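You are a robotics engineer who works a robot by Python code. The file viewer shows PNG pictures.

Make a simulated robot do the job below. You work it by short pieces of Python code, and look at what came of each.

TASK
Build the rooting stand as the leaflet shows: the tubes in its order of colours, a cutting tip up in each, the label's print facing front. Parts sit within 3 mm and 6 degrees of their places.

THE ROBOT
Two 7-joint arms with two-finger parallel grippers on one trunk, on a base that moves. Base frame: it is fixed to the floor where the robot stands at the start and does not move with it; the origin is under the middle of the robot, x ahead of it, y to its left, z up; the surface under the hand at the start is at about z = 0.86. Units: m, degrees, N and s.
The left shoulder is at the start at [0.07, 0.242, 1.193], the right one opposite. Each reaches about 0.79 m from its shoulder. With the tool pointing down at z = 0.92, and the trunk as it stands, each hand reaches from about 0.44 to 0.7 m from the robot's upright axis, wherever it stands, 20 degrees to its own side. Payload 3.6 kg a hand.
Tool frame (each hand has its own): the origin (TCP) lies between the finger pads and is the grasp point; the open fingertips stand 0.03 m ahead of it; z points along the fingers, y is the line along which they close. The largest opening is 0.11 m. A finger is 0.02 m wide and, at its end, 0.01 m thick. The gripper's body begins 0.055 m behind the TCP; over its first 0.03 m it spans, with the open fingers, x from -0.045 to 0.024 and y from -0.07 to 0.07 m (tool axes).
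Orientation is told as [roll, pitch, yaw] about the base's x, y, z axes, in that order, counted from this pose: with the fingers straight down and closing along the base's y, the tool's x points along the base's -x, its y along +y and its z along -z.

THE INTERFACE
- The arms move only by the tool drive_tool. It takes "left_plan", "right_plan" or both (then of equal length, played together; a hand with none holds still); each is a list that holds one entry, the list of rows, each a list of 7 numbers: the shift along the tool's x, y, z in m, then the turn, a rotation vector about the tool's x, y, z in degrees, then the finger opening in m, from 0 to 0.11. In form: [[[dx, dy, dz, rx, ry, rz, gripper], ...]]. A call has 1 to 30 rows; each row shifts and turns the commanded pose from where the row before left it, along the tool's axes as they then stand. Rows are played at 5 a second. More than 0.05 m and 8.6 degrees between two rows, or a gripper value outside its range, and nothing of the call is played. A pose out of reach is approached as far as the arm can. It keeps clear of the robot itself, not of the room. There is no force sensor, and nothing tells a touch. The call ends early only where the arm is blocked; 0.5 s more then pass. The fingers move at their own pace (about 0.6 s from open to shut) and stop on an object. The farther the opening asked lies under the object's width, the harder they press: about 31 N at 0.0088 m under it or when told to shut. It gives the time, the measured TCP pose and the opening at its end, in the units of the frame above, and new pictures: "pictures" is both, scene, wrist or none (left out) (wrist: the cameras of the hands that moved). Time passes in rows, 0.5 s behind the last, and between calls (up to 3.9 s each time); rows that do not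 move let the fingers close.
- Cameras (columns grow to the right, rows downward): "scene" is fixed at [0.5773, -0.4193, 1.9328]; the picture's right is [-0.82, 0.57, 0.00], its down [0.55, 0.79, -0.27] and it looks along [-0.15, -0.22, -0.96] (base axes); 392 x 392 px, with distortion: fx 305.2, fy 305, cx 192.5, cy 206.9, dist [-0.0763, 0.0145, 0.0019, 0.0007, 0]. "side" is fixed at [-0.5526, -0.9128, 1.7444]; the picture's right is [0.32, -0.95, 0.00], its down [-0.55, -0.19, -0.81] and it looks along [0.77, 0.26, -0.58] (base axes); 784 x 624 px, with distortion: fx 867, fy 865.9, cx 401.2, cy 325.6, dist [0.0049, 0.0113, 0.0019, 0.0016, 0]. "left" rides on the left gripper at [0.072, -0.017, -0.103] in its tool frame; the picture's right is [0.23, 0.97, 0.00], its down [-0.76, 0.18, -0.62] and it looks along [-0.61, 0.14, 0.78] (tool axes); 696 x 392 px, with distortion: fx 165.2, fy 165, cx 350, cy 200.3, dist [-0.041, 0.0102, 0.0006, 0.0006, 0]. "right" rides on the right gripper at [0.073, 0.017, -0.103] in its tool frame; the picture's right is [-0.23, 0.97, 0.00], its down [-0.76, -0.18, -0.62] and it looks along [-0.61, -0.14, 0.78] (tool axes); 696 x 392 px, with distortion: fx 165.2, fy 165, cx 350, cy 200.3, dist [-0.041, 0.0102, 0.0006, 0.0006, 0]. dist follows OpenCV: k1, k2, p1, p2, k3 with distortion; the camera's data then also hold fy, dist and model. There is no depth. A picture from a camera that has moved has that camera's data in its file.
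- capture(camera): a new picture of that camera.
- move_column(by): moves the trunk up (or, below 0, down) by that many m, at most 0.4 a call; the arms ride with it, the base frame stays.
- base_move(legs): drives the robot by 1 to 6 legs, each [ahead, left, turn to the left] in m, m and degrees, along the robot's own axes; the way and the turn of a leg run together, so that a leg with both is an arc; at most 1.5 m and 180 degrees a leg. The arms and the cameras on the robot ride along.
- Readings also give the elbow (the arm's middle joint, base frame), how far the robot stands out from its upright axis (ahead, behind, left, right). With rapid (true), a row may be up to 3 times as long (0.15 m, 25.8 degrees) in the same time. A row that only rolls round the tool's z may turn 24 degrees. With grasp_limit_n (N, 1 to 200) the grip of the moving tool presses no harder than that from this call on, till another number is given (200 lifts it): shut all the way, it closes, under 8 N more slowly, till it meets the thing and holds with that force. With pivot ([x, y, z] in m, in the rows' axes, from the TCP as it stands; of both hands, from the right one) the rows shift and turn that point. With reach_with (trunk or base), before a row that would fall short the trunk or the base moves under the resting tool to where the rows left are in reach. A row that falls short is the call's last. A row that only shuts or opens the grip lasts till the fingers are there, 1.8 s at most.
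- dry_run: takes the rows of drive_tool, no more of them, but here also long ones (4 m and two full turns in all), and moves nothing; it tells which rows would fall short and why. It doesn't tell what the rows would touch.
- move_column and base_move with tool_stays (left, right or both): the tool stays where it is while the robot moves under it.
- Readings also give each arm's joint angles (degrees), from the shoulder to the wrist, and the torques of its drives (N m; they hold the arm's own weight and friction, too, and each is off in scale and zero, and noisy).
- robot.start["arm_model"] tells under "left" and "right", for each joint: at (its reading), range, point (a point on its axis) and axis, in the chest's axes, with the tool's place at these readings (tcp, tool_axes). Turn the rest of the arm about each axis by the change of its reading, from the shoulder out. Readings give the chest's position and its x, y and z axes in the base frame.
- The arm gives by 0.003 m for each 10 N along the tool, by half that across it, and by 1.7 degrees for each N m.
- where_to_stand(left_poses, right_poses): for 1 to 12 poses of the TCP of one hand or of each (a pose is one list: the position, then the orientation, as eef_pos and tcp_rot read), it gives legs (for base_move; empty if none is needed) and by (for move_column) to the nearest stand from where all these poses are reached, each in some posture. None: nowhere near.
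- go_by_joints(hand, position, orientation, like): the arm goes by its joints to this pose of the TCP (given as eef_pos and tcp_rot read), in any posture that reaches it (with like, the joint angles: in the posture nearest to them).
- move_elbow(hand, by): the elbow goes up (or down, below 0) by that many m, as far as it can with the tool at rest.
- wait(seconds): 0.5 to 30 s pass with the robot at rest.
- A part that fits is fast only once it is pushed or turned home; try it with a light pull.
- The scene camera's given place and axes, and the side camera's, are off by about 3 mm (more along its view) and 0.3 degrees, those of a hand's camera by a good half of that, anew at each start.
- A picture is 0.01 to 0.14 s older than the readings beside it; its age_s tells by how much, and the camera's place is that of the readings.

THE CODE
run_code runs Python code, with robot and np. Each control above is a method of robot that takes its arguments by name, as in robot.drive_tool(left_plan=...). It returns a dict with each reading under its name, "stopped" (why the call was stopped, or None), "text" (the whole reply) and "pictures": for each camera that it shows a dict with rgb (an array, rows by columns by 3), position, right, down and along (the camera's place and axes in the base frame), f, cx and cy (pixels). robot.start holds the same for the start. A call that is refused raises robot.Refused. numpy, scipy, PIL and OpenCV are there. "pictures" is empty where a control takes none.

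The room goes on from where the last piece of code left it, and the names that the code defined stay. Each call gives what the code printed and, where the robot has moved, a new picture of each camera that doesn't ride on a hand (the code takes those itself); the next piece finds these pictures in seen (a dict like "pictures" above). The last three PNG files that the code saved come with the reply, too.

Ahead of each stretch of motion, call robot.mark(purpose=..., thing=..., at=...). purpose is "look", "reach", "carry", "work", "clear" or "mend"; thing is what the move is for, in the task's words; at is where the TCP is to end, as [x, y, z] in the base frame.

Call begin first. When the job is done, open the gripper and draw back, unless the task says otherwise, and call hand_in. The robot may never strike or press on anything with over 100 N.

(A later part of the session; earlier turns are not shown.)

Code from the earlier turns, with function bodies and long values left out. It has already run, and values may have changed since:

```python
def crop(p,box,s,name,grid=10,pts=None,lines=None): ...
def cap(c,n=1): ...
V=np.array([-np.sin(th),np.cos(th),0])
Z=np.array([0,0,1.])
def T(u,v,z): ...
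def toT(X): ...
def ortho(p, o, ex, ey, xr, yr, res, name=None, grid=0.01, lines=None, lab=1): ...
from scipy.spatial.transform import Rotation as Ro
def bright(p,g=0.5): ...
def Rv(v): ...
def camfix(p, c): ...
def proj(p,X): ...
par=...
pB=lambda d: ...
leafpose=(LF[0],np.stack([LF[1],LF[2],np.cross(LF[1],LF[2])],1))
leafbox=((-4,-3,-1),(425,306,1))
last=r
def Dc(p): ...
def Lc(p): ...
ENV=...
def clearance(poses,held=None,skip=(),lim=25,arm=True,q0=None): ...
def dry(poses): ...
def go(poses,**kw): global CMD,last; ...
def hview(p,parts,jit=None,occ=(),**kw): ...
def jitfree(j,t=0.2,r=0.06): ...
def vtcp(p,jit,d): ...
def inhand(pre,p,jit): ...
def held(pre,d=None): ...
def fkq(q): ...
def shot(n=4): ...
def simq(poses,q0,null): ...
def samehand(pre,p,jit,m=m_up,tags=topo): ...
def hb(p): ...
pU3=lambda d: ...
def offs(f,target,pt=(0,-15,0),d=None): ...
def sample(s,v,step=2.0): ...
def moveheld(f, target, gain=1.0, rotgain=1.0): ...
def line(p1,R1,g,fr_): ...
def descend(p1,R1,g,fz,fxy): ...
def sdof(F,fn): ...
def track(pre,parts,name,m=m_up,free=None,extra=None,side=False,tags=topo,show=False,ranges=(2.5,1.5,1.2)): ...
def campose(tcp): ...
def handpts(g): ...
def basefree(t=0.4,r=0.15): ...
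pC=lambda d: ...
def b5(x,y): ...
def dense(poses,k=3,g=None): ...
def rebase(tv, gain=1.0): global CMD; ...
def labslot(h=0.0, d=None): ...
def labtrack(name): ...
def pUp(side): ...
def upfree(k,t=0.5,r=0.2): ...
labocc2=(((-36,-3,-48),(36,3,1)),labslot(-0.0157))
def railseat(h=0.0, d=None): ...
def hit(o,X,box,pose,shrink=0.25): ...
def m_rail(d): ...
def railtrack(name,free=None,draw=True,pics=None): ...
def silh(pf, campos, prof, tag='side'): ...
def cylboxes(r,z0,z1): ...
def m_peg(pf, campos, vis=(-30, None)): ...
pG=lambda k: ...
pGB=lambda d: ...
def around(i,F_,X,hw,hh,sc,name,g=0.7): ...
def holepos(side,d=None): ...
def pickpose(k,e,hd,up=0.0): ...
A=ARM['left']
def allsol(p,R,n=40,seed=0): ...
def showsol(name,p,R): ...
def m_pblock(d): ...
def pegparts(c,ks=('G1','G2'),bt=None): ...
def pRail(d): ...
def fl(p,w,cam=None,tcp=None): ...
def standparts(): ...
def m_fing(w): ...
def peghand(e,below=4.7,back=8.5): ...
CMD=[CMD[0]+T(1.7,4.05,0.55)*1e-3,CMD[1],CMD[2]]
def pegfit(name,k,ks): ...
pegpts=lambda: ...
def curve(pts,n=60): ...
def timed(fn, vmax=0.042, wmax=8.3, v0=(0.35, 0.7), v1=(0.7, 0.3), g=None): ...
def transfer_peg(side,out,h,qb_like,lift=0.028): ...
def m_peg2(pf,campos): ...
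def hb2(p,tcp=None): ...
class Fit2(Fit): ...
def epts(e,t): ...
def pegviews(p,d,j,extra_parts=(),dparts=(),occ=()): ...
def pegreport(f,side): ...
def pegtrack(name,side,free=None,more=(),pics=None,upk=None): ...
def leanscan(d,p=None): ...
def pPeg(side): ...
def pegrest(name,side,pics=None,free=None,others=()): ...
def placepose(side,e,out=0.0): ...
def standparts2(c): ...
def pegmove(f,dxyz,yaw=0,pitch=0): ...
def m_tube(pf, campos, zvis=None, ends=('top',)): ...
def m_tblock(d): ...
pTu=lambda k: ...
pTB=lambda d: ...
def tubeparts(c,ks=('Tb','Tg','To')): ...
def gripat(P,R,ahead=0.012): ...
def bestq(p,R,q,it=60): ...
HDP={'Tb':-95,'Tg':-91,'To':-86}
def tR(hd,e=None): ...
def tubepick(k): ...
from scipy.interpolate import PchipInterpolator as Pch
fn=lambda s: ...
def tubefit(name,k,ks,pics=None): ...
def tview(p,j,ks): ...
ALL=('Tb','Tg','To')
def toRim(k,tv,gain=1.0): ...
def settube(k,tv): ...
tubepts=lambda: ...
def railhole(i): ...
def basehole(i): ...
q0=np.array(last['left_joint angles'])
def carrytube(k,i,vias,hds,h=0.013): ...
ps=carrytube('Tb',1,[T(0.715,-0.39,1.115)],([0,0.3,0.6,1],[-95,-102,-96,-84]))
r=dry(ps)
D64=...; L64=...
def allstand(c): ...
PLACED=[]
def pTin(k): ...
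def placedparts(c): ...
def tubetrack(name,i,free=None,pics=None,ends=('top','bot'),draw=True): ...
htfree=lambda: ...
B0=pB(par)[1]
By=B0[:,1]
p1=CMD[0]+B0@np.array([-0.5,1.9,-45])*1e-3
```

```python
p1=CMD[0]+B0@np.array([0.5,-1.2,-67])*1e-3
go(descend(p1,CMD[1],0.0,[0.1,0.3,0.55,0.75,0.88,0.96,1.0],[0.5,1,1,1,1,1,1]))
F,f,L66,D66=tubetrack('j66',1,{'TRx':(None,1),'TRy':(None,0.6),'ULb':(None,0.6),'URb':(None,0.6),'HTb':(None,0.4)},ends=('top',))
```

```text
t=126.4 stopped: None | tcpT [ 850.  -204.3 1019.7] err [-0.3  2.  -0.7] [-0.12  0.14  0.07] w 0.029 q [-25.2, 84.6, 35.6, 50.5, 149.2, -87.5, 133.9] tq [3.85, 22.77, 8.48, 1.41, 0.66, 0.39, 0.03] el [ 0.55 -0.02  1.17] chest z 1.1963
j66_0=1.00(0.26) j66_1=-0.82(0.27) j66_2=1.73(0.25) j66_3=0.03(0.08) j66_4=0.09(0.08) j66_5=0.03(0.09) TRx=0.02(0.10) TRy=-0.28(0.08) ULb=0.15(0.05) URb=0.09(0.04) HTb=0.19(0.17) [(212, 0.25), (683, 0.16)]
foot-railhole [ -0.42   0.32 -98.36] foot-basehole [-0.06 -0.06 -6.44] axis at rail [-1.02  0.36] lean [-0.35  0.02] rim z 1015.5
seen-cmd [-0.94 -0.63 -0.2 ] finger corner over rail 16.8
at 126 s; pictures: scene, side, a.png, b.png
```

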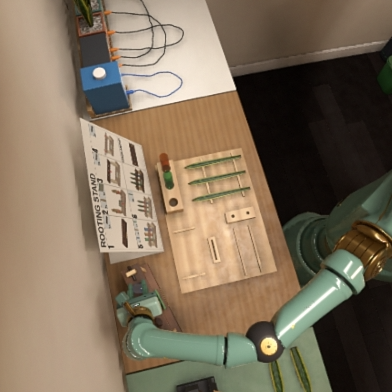

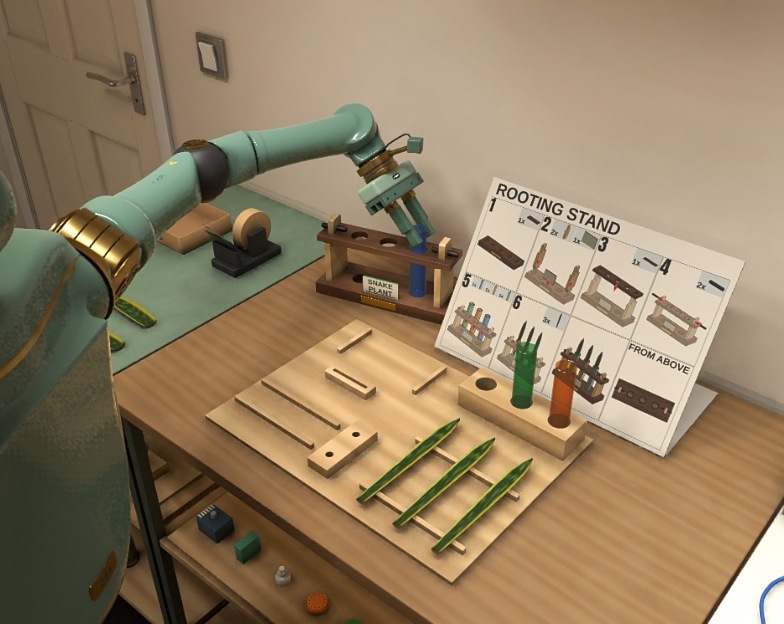

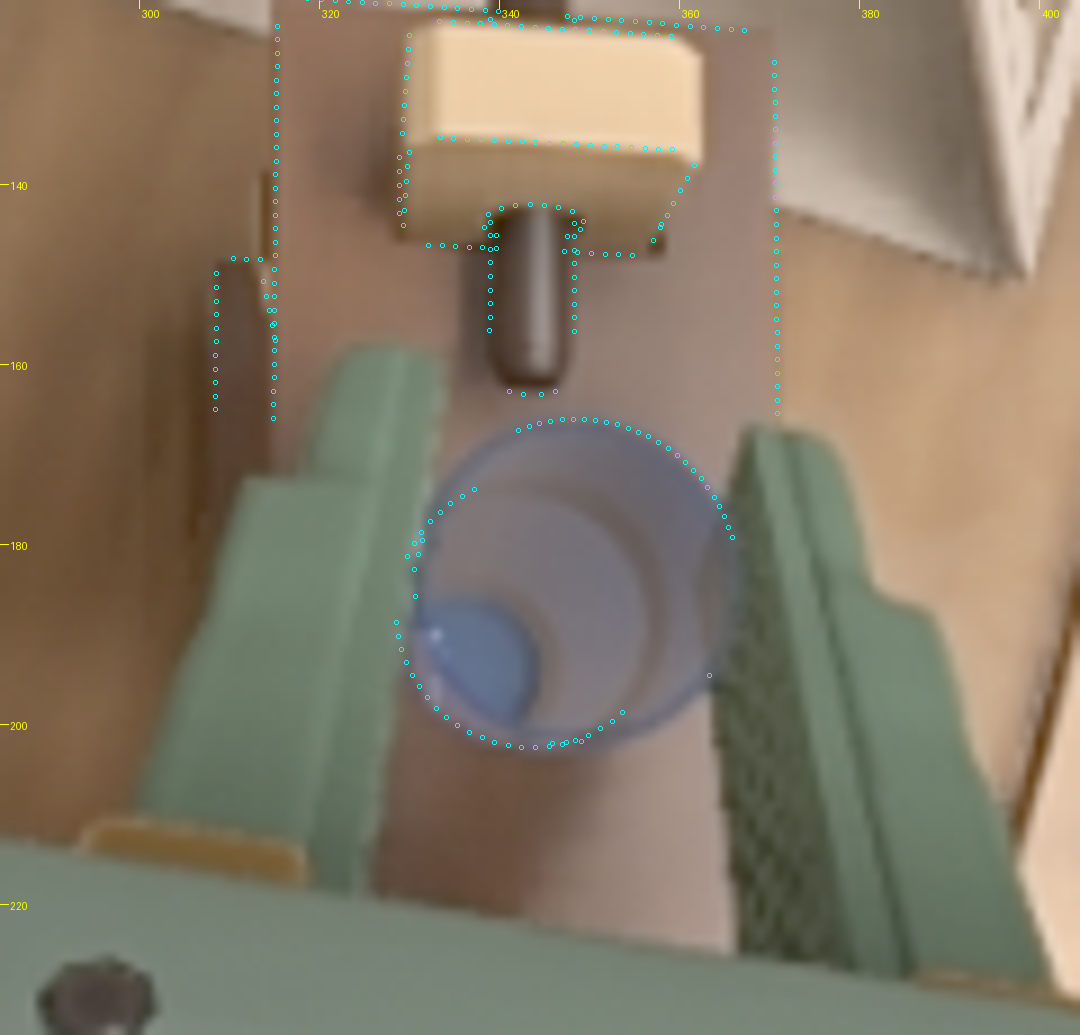

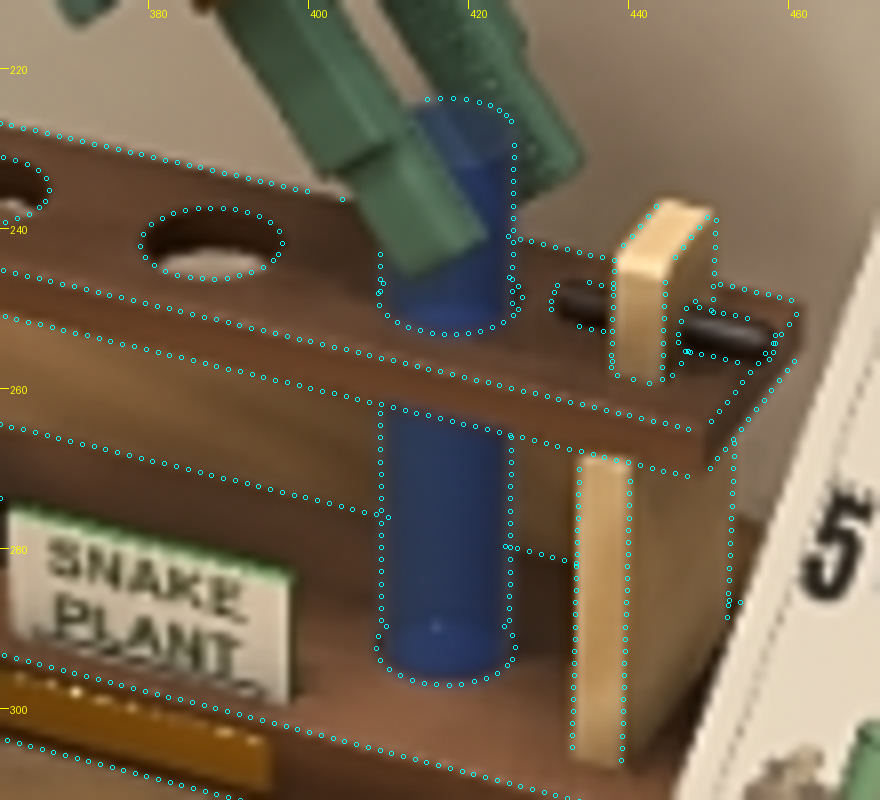

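```python
p1=CMD[0]+B0@np.array([0.5,-0.1,-10.8])*1e-3
go(descend(p1,CMD[1],0.0,[0.4,0.8,1.0],[0.6,1,1]))
F,f,L67,D67=tubetrack('j67',1,{'TRx':(None,1),'TRy':(None,0.6),'HTb':(None,0.4),'HTx':(None,0.5),'HTz':(None,0.5)},ends=('top',))
```

```text
t=127.3 stopped: None | tcpT [ 849.7 -207.  1013.2] err [-0.6 -0.2  3.6] [-0.21  0.13  0.17] w 0.029 q [-25.3, 85.2, 32.4, 49.9, 151.7, -85.4, 131.4] tq [2.95, 21.73, 6.39, 0.52, 0.15, 0.1, 0.04] el [ 0.56 -0.02  1.17] chest z 1.1981
j67_0=0.72(0.25) j67_1=-1.05(0.24) j67_2=0.15(0.22) j67_3=0.01(0.08) j67_4=0.08(0.08) j67_5=-0.01(0.09) TRx=0.06(0.08) TRy=-0.26(0.08) HTb=-0.49(0.16) HTx=1.75(0.16) HTz=8.05(0.27) [(226, 0.28), (680, 0.15)]
foot-railhole [   0.16   -0.28 -106.94] foot-basehole [  0.55  -0.64 -15.01] axis at rail [ 0.49 -0.47] lean [ 0.17 -0.1 ] rim z 1006.9
seen-cmd [ 0.29 -1.38  2.25] finger corner over rail 8.5
at 127 s; pictures: scene, side, a.png, b.png
```

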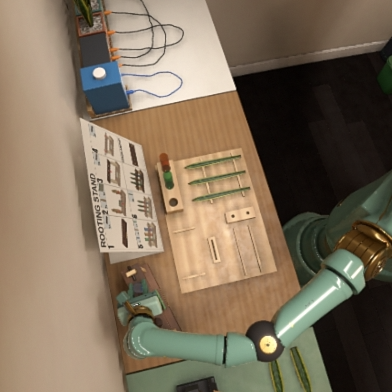

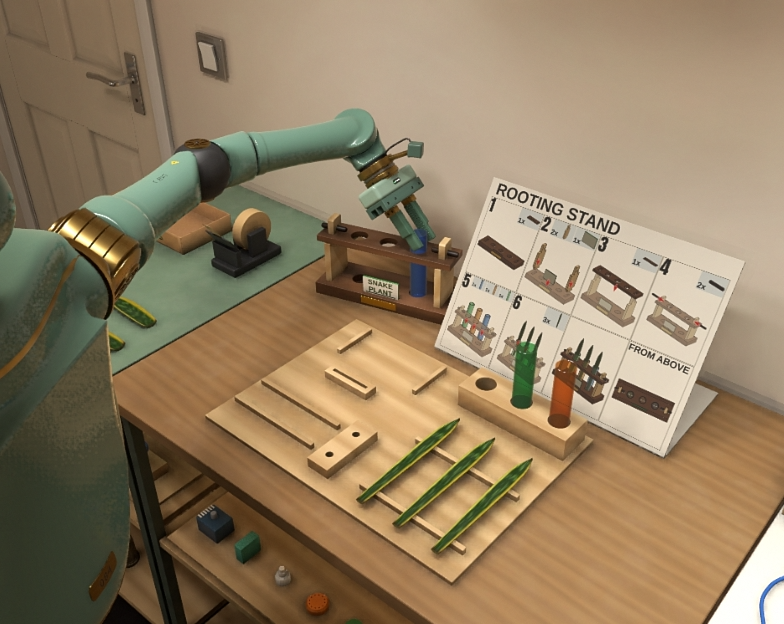

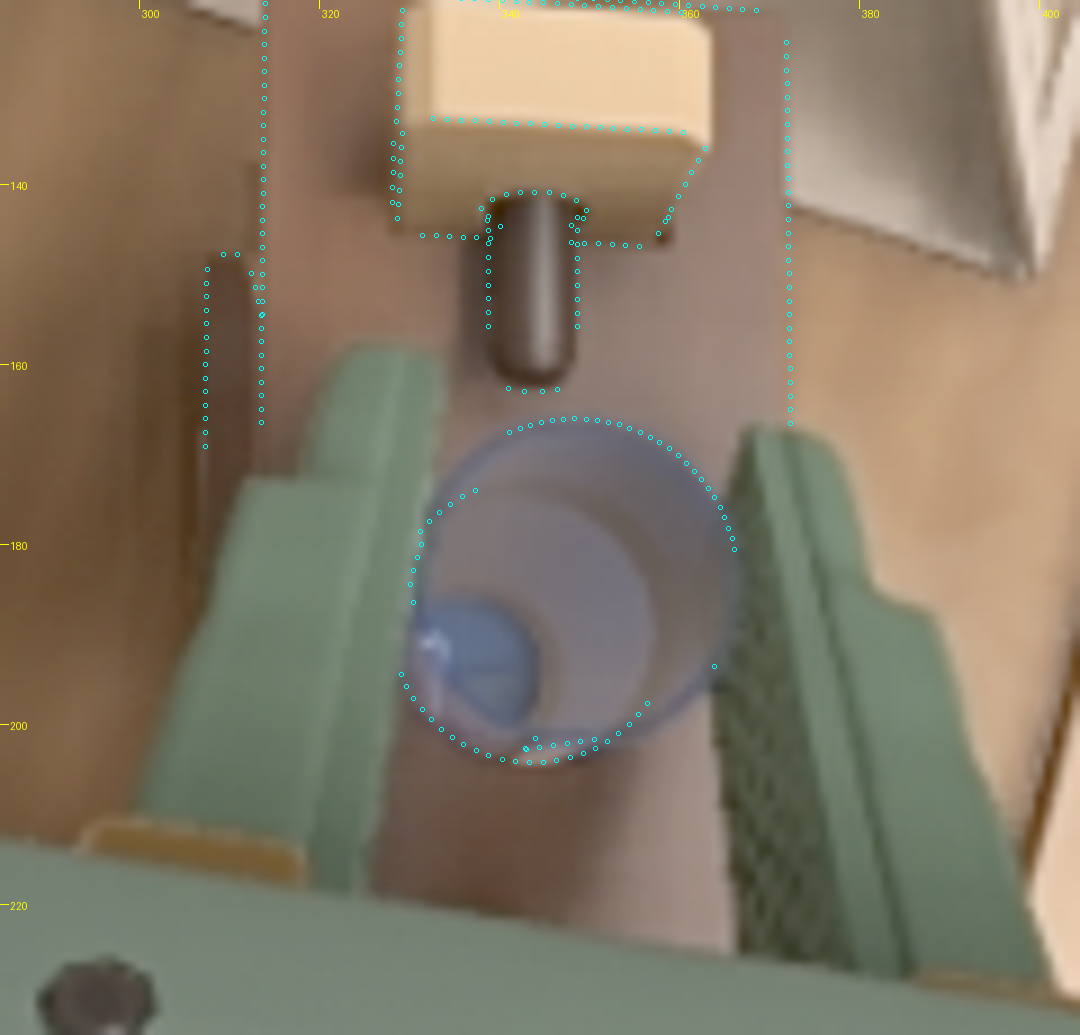

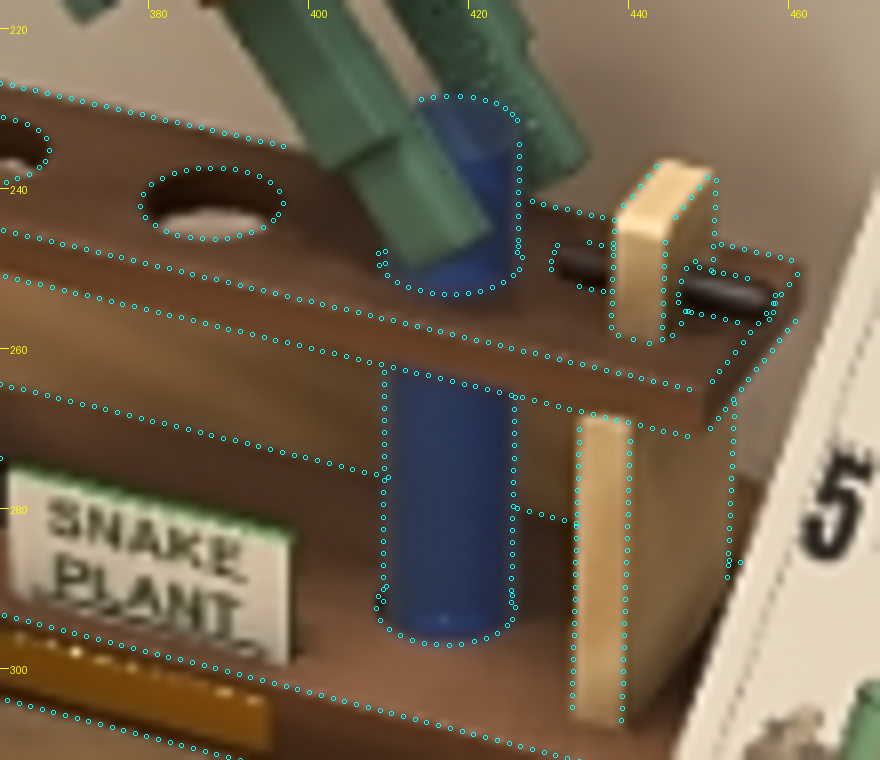

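```python
par.update(TbPh=124.7,TbPx=0.5,TbPy=-0.6);PLACED.append('Tb')
ENV['Tb']=(((-14.5,-14.5,-140),(14.5,14.5,0)),pTin('Tb')(par))
def leave():
    p_=CMD[0].copy();R_=CMD[1]
    return [(p_+Z*0.0015,R_,0.052),(p_+Z*0.004,R_,0.052),(p_+Z*0.018-R_[:,2]*0.003,R_,0.052),(p_+Z*0.036-R_[:,2]*0.005,R_,0.052)]
def reachtube(k,start,hd0,vias,hds):
    pp,Rp=tubepick(k);pa=start[0]
    cv=curve([pa,pa+Z*0.02-By*0.05]+vias+[pp-Rp[:,2]*0.06,pp-Rp[:,2]*0.012]);hf=Pch(*hds);R00=start[1]@tR(hd0).T
    fn=lambda s:(cv(s),Rv(Ro.from_matrix(R00).as_rotvec()*(1-s))@tR(float(hf(s))))
    return timed(fn,vmax=0.042,v0=(0.6,),v1=(0.7,0.45,0.2),g=0.052)
q0=np.array(last['left_joint angles'])
psA=leave();ps=reachtube('To',psA[-1],-84,[T(0.745,-0.33,1.065),T(0.70,-0.47,1.07)],([0,0.35,0.65,1],[-84,-100,-95,-86]))
for p,R,g in ps:print((toT(p)*1e3).round(0))
clearance(dense(psA+ps),lim=25);print([simq(psA+ps,q0,nl) for nl in(0,0.03)]);r=dry(psA+ps)
pp,Rp=tubepick('To');clearance([(pp,Rp,0.04)],lim=25,q0=np.array([-55,130,40,70,150,-35,150.]))
```

```text
[ 829. -213. 1057.]
[ 799. -240. 1065.]
[ 776. -274. 1067.]
[ 758. -311. 1067.]
[ 742. -349. 1067.]
[ 728. -388. 1067.]
[ 715. -428. 1067.]
[ 706. -468. 1065.]
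[ 698. -508. 1061.]
[ 694. -548. 1050.]
[ 692. -573. 1036.]
[ 693. -587. 1024.]
[ 693. -593. 1018.]
rows 51 near: {('fing', 'upRt'): (19.6, 0), ('fing', 'rail'): (6.9, 0), ('fing', 'pegR'): (19.2, 0), ('fing', 'Tb'): (8.1, 5), ('fing', 'Tg'): (17.7, 42), ('fing', 'To'): (10.2, 50), ('body', 'Tg'): (24.3, 50)}
 min margin 10, max err 0.0000, end q [-56. 130.  37.  74. 147. -31. 157.]
[(array([-57., 130.,  39.,  74., 145., -32., 158.]), 9, np.float64(0.0002), array([ 0.57, -0.22,  1.27])), (array([-55., 131.,  36.,  74., 149., -31., 156.]), 11, np.float64(0.0), array([ 0.57, -0.23,  1.27]))]
dry: every row is in reach
rows 1 near: {('body', 'Tg'): (14.4, 0), ('fing', 'Tg'): (21.7, 0), ('fing', 'To'): (4.1, 0)}
 min margin 7, max err 0.0000, end q [-59. 132.  38.  72. 148. -31. 156.]
at 127 s; pictures: scene, side
```

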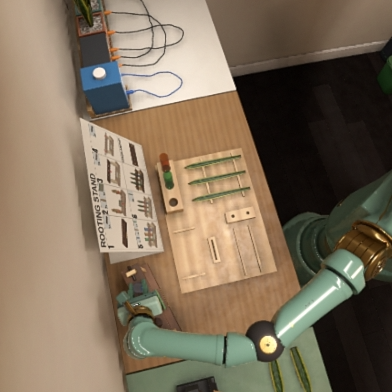

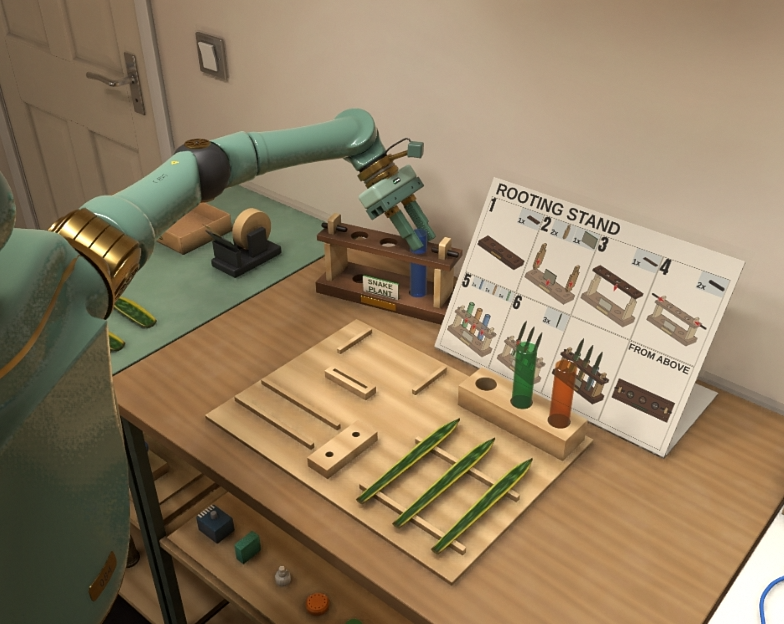

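```python
robot.mark(purpose='clear',thing='blue tube',at=[float(x) for x in psA[-1][0]])
go(psA)
L68=shot();D68=cap('side',6)
robot.mark(purpose='reach',thing='orange tube',at=[float(x) for x in pp])
go(ps)
L69,D69,tv=tubefit('j69','To',('Tg','To'))
crop(D69,(305,195,470,325),8,'c.png')
```

```text
t=128.6 stopped: None | tcpT [ 850.4 -205.3 1049.4] err [ 0.4 -1.8  0.1] [0.4  0.04 0.2 ] w 0.0522 q [-23.3, 84.6, 41.3, 51.2, 145.5, -93.4, 139.9] tq [3.23, 23.14, 7.49, 1.81, 0.74, 0.63, -0.01] el [ 0.56 -0.02  1.18] chest z 1.1982
t=131.6 stopped: None | tcpT [ 694.6 -594.3 1017.8] err [ 1.7 -1.7 -0.6] [0.18 0.24 0.  ] w 0.0522 q [-56.0, 129.6, 37.9, 74.1, 145.9, -32.2, 158.2] tq [10.96, 6.41, 7.82, -1.56, 0.12, 0.74, 0.07] el [ 0.57 -0.22  1.27] chest z 1.1974
j69_0=0.42(0.22) j69_1=0.09(0.24) j69_2=1.51(0.40) j69_3=0.07(0.06) j69_4=0.14(0.06) j69_5=-0.01(0.08)
views: [(114, 0.27)]
seen-cmd [-0.44 -1.06 -1.37] rim centre in tool [ 4.12 -0.59 17.75] corner under rim 18.46
at 132 s; pictures: scene, side, a.png, b.png, c.png
```

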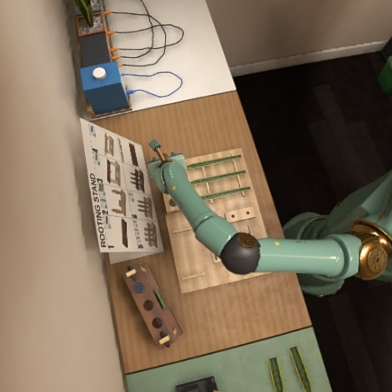

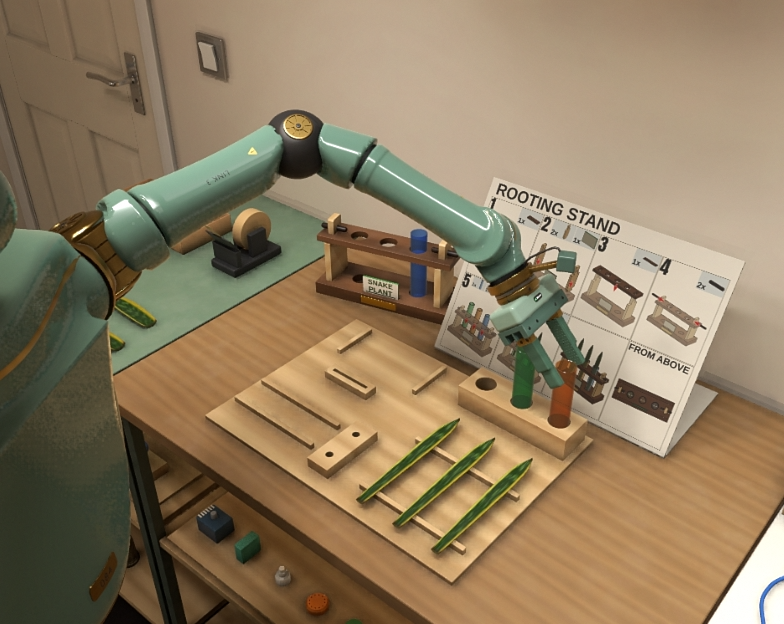

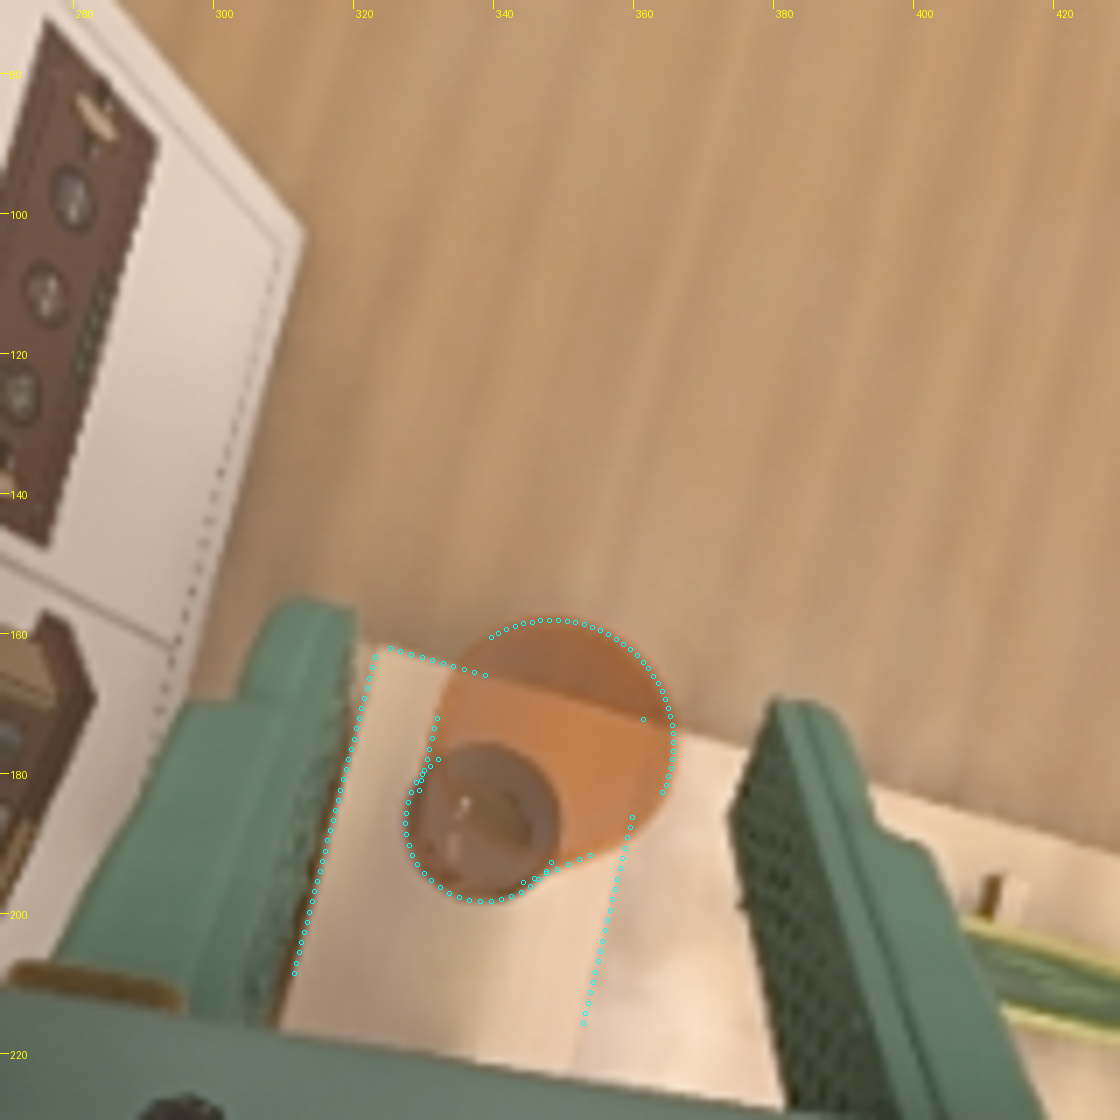

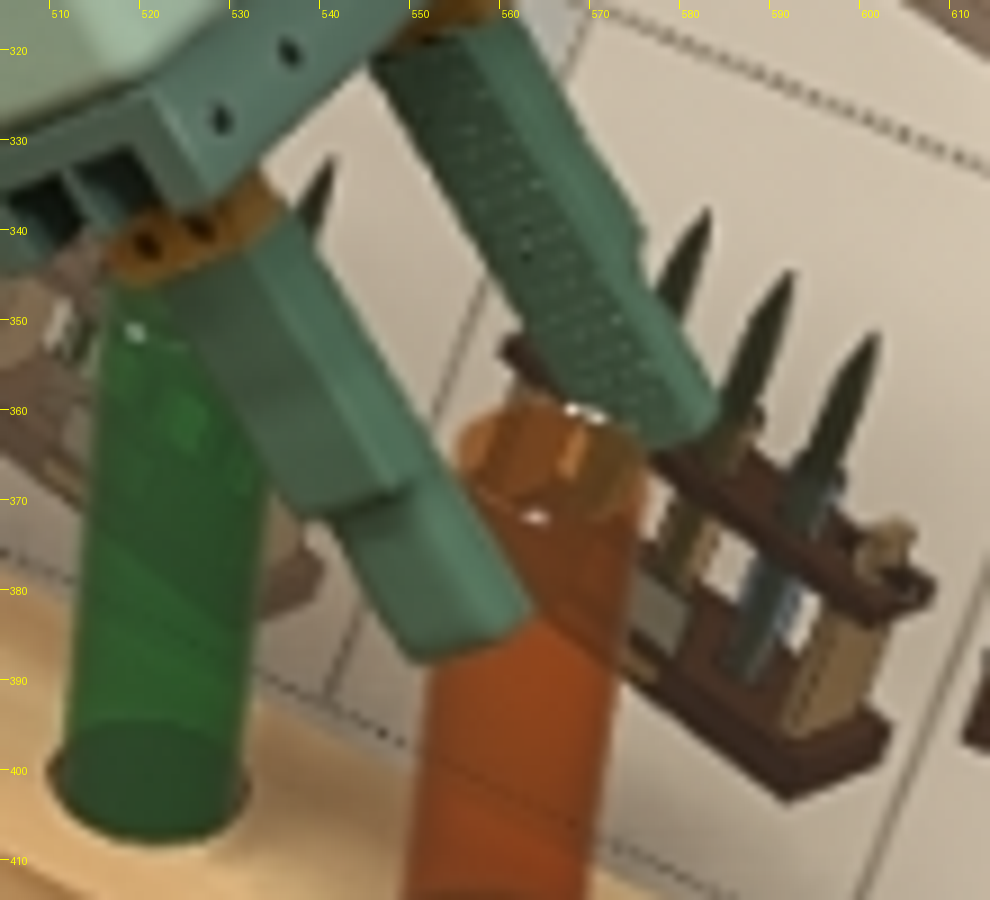

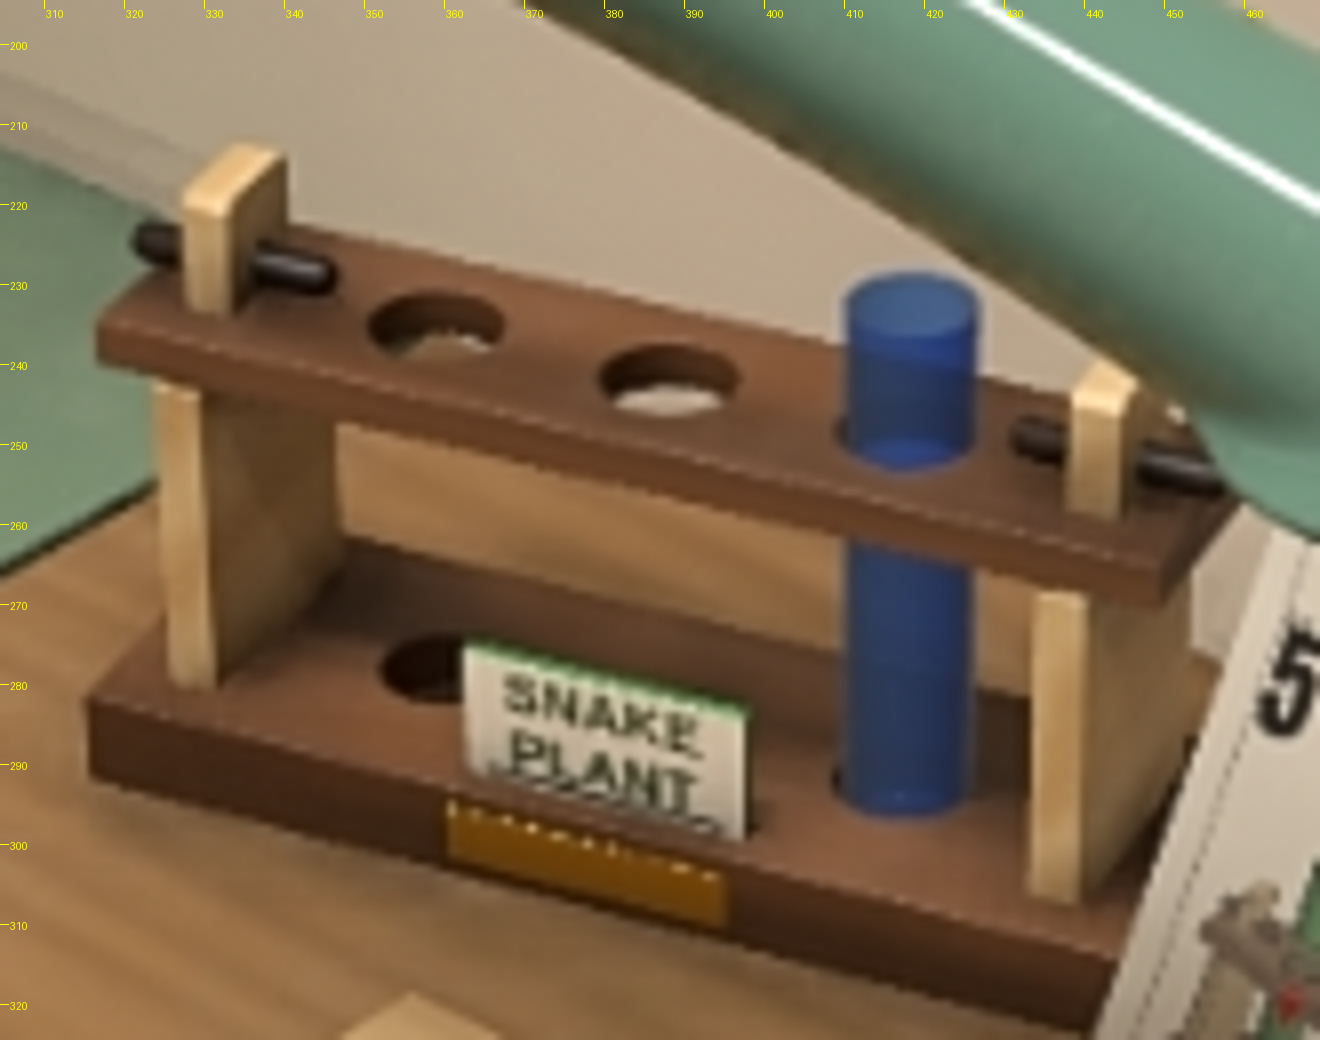

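```python
WANT=np.array([3.0,0,8.3])
p1=toRim('To',tv)
go(line(p1,CMD[1],0.04,[0.45,0.85,1.0])+[(p1,CMD[1],0.0)])
L70,D70,tv=tubefit('j70','To',('To','Tg'))
settube('To',tv);q0=np.array(last['left_joint angles'])
ps=carrytube('To',0,[T(0.745,-0.60,1.09),T(0.75,-0.52,1.10),T(0.735,-0.37,1.115)],([0,0.25,0.55,0.8,1],[-86,-90,-101,-95,-85]))
for p,R,g in ps:print((toT(p+R@held('HT')[0])*1e3).round(0))
clearance(dense(ps),held=tubepts(),lim=30,skip=('To',));print([simq(ps,q0,nl) for nl in(0,0.03)]);r=dry(ps)
```

```text
t=133.4 stopped: None | tcpT [ 694.3 -599.9 1012.1] err [ 0.3 -0.4  0.1] [-0.08 -0.23  0.1 ] w 0.0292 q [-57.6, 130.6, 38.6, 72.7, 146.2, -31.5, 157.4] tq [10.05, 4.99, 7.56, -2.03, 0.15, 0.41, 0.0] el [ 0.57 -0.23  1.26] chest z 1.1975
j70_0=-0.21(0.25) j70_1=0.25(0.23) j70_2=0.67(0.46) j70_3=0.01(0.06) j70_4=0.05(0.07) j70_5=-0.01(0.08)
views: [(65, 0.34)]
seen-cmd [-0.48 -0.2   0.11] rim centre in tool [2.66 0.07 9.99] corner under rim 23.38
[ 695. -608. 1011.]
[ 695. -608. 1024.]
[ 695. -608. 1043.]
[ 695. -608. 1064.]
[ 701. -606. 1087.]
[ 731. -591. 1094.]
[ 745. -559. 1095.]
[ 747. -524. 1099.]
[ 746. -488. 1103.]
[ 743. -453. 1107.]
[ 742. -417. 1111.]
[ 742. -381. 1114.]
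[ 743. -346. 1119.]
[ 746. -311. 1123.]
[ 751. -275. 1127.]
[ 759. -241. 1131.]
[ 772. -208. 1135.]
[ 793. -179. 1137.]
[ 814. -165. 1136.]
[ 829. -159. 1131.]
[ 834. -158. 1127.]
rows 63 near: {('body', 'Tg'): (18.7, 0), ('fing', 'Tg'): (23.7, 0), ('held', 'table'): (7.8, 0), ('held', 'tray'): (1.3, 0), ('held', 'tblock'): (-23.9, 2), ('held', 'Tg'): (20.7, 19), ('held', 'rail'): (13.2, 62), ('held', 'Tb'): (27.4, 55)}
 min margin 7, max err 0.0000, end q [ -21.   83.   66.   50.  142. -123.  157.]
[(array([ -19.,   83.,   65.,   50.,  141., -123.,  158.]), 3, np.float64(0.0002), array([ 0.55, -0.01,  1.18])), (array([ -23.,   83.,   68.,   50.,  142., -122.,  157.]), 4, np.float64(0.0), array([ 0.55, -0.01,  1.18]))]
dry: every row is in reach
at 133 s; pictures: scene, side, a.png, b.png
```

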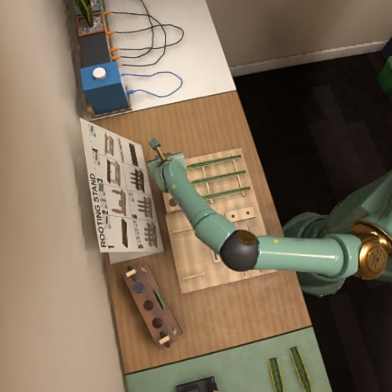

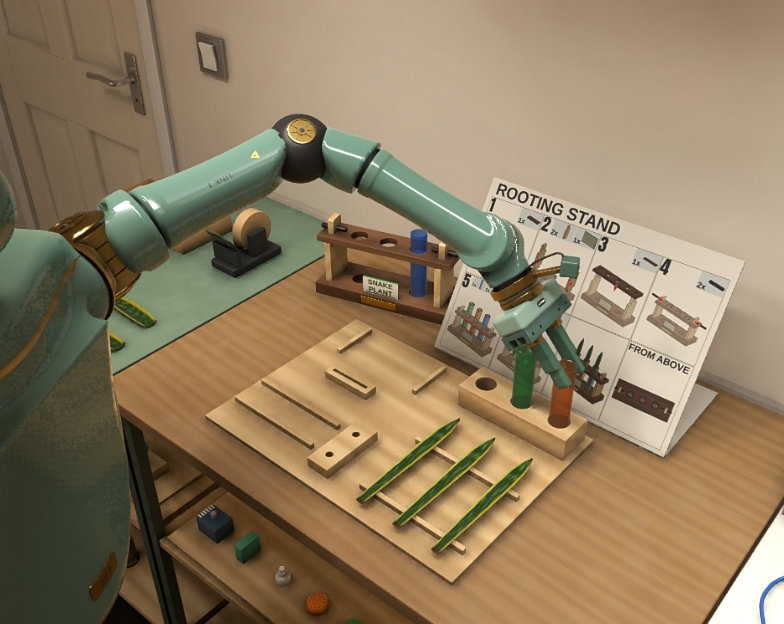

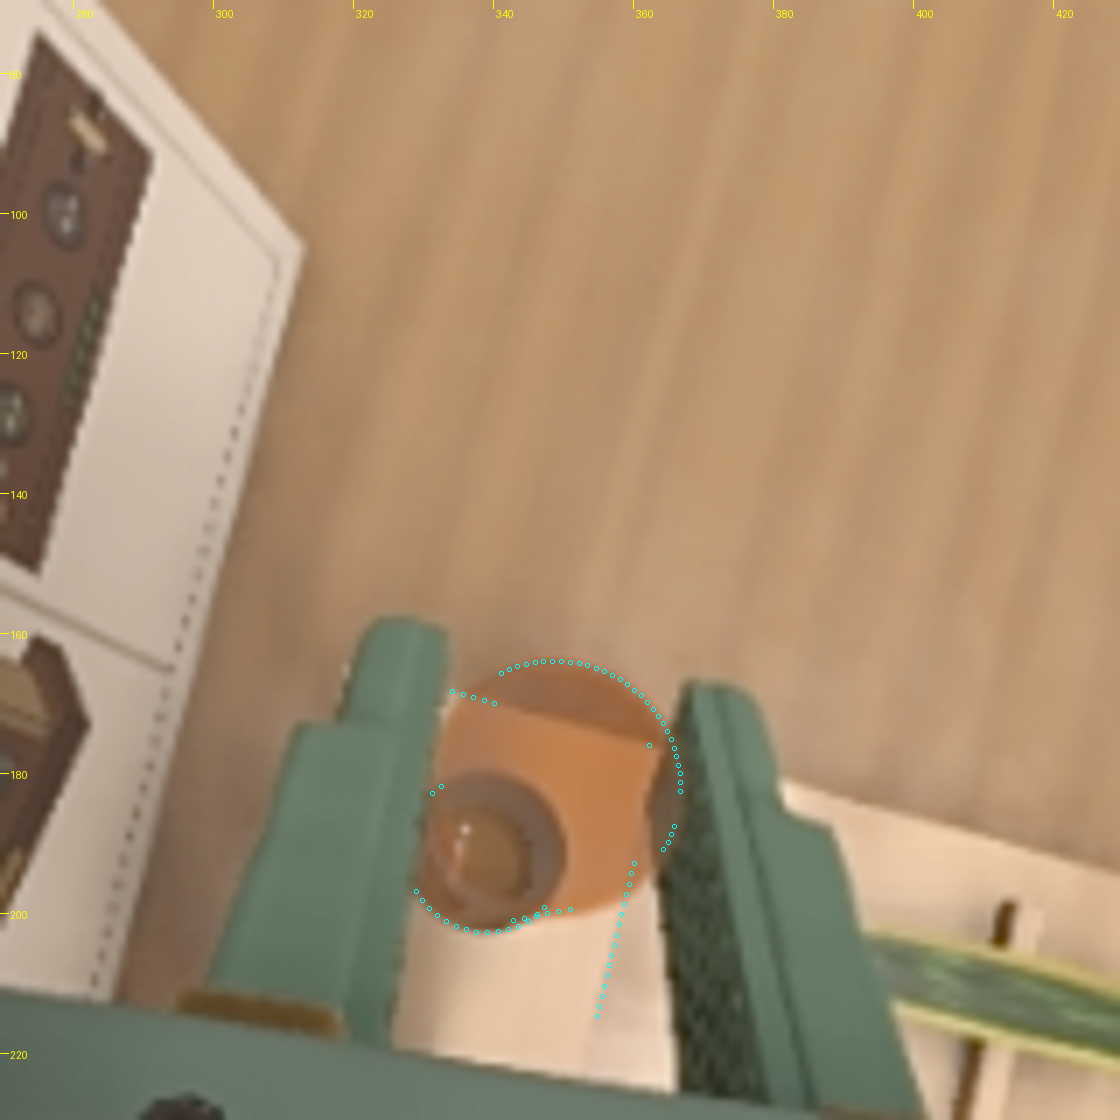

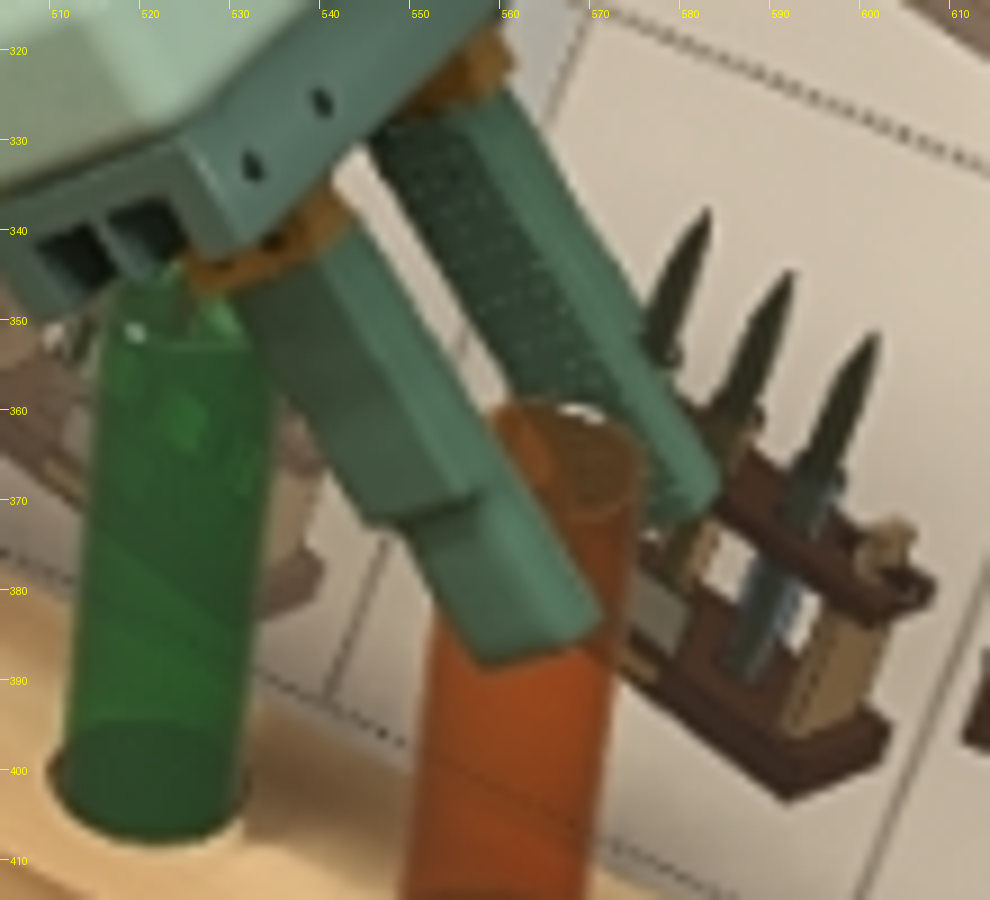

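```python
def margins(ps,q0,null=0.03):
    out=[];q=q0
    for i,p in enumerate(ps):
        q,m,e,_=simq([p],q,null);out.append('%d(j%d)'%(m,A.margin(np.radians(q)).argmin()+1))
    print(*out)
ps=carrytube('To',0,[T(0.745,-0.60,1.09),T(0.75,-0.52,1.10),T(0.745,-0.37,1.11)],([0,0.25,0.5,0.7,0.85,1],[-86,-90,-101,-100,-93,-85]));margins(ps,q0)
clearance(dense(ps),held=tubepts(),lim=30,skip=('To',));r=dry(ps)
print(leafpose,leafbox)
lp,lR=leafpose
print([ (toT(lR[:,i])).round(2) for i in range(3)],toT(lp))
up_=T(0.151,0,0.26);up_/=np.linalg.norm(up_);o=T(0.761,-0.321,0.86)
for nm,p,j in(('a.png',L69,'j69_'),('b.png',L70,'j70_')):
    c=camfix(p,np.array([par['L%d'%i]+par[j+str(i)] for i in range(6)]));c=dict(c);c['rgb']=bright(p,0.7)['rgb'] if isinstance(bright(p,0.7),dict) else bright(p,0.7)
    ortho(c,o,-V,up_,(0.2,0.43),(0.0,0.14),0.00017,nm)
```

```text
9(j1) 11(j1) 12(j7) 10(j7) 10(j7) 9(j5) 8(j5) 7(j5) 7(j5) 9(j5) 12(j5) 15(j5) 17(j5) 13(j7) 10(j7) 7(j7) 5(j7) 6(j7) 10(j7) 14(j7) 15(j7)
rows 63 near: {('body', 'Tg'): (18.7, 0), ('fing', 'Tg'): (23.7, 0), ('held', 'table'): (7.8, 0), ('held', 'tray'): (1.3, 0), ('held', 'tblock'): (-23.9, 2), ('held', 'Tg'): (20.7, 19), ('held', 'rail'): (13.2, 62), ('held', 'Tb'): (27.3, 55)}
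 min margin 8, max err 0.0000, end q [ -21.   83.   66.   50.  142. -123.  157.]
dry: every row is in reach
(array([ 0.5834, -0.5885,  0.8588]), array([[-0.3642,  0.4744, -0.8014],
       [-0.9313, -0.177 ,  0.3185],
       [ 0.0093,  0.8623,  0.5062]])) ((-4, -3, -1), (425, 306, 1))
[array([ 0.01, -1.  ,  0.01]), array([0.51, 0.01, 0.86]), array([-0.86, -0.  ,  0.51])] [ 0.7614 -0.3271  0.8588]
at 133 s; pictures: scene, side, a.png, b.png
```

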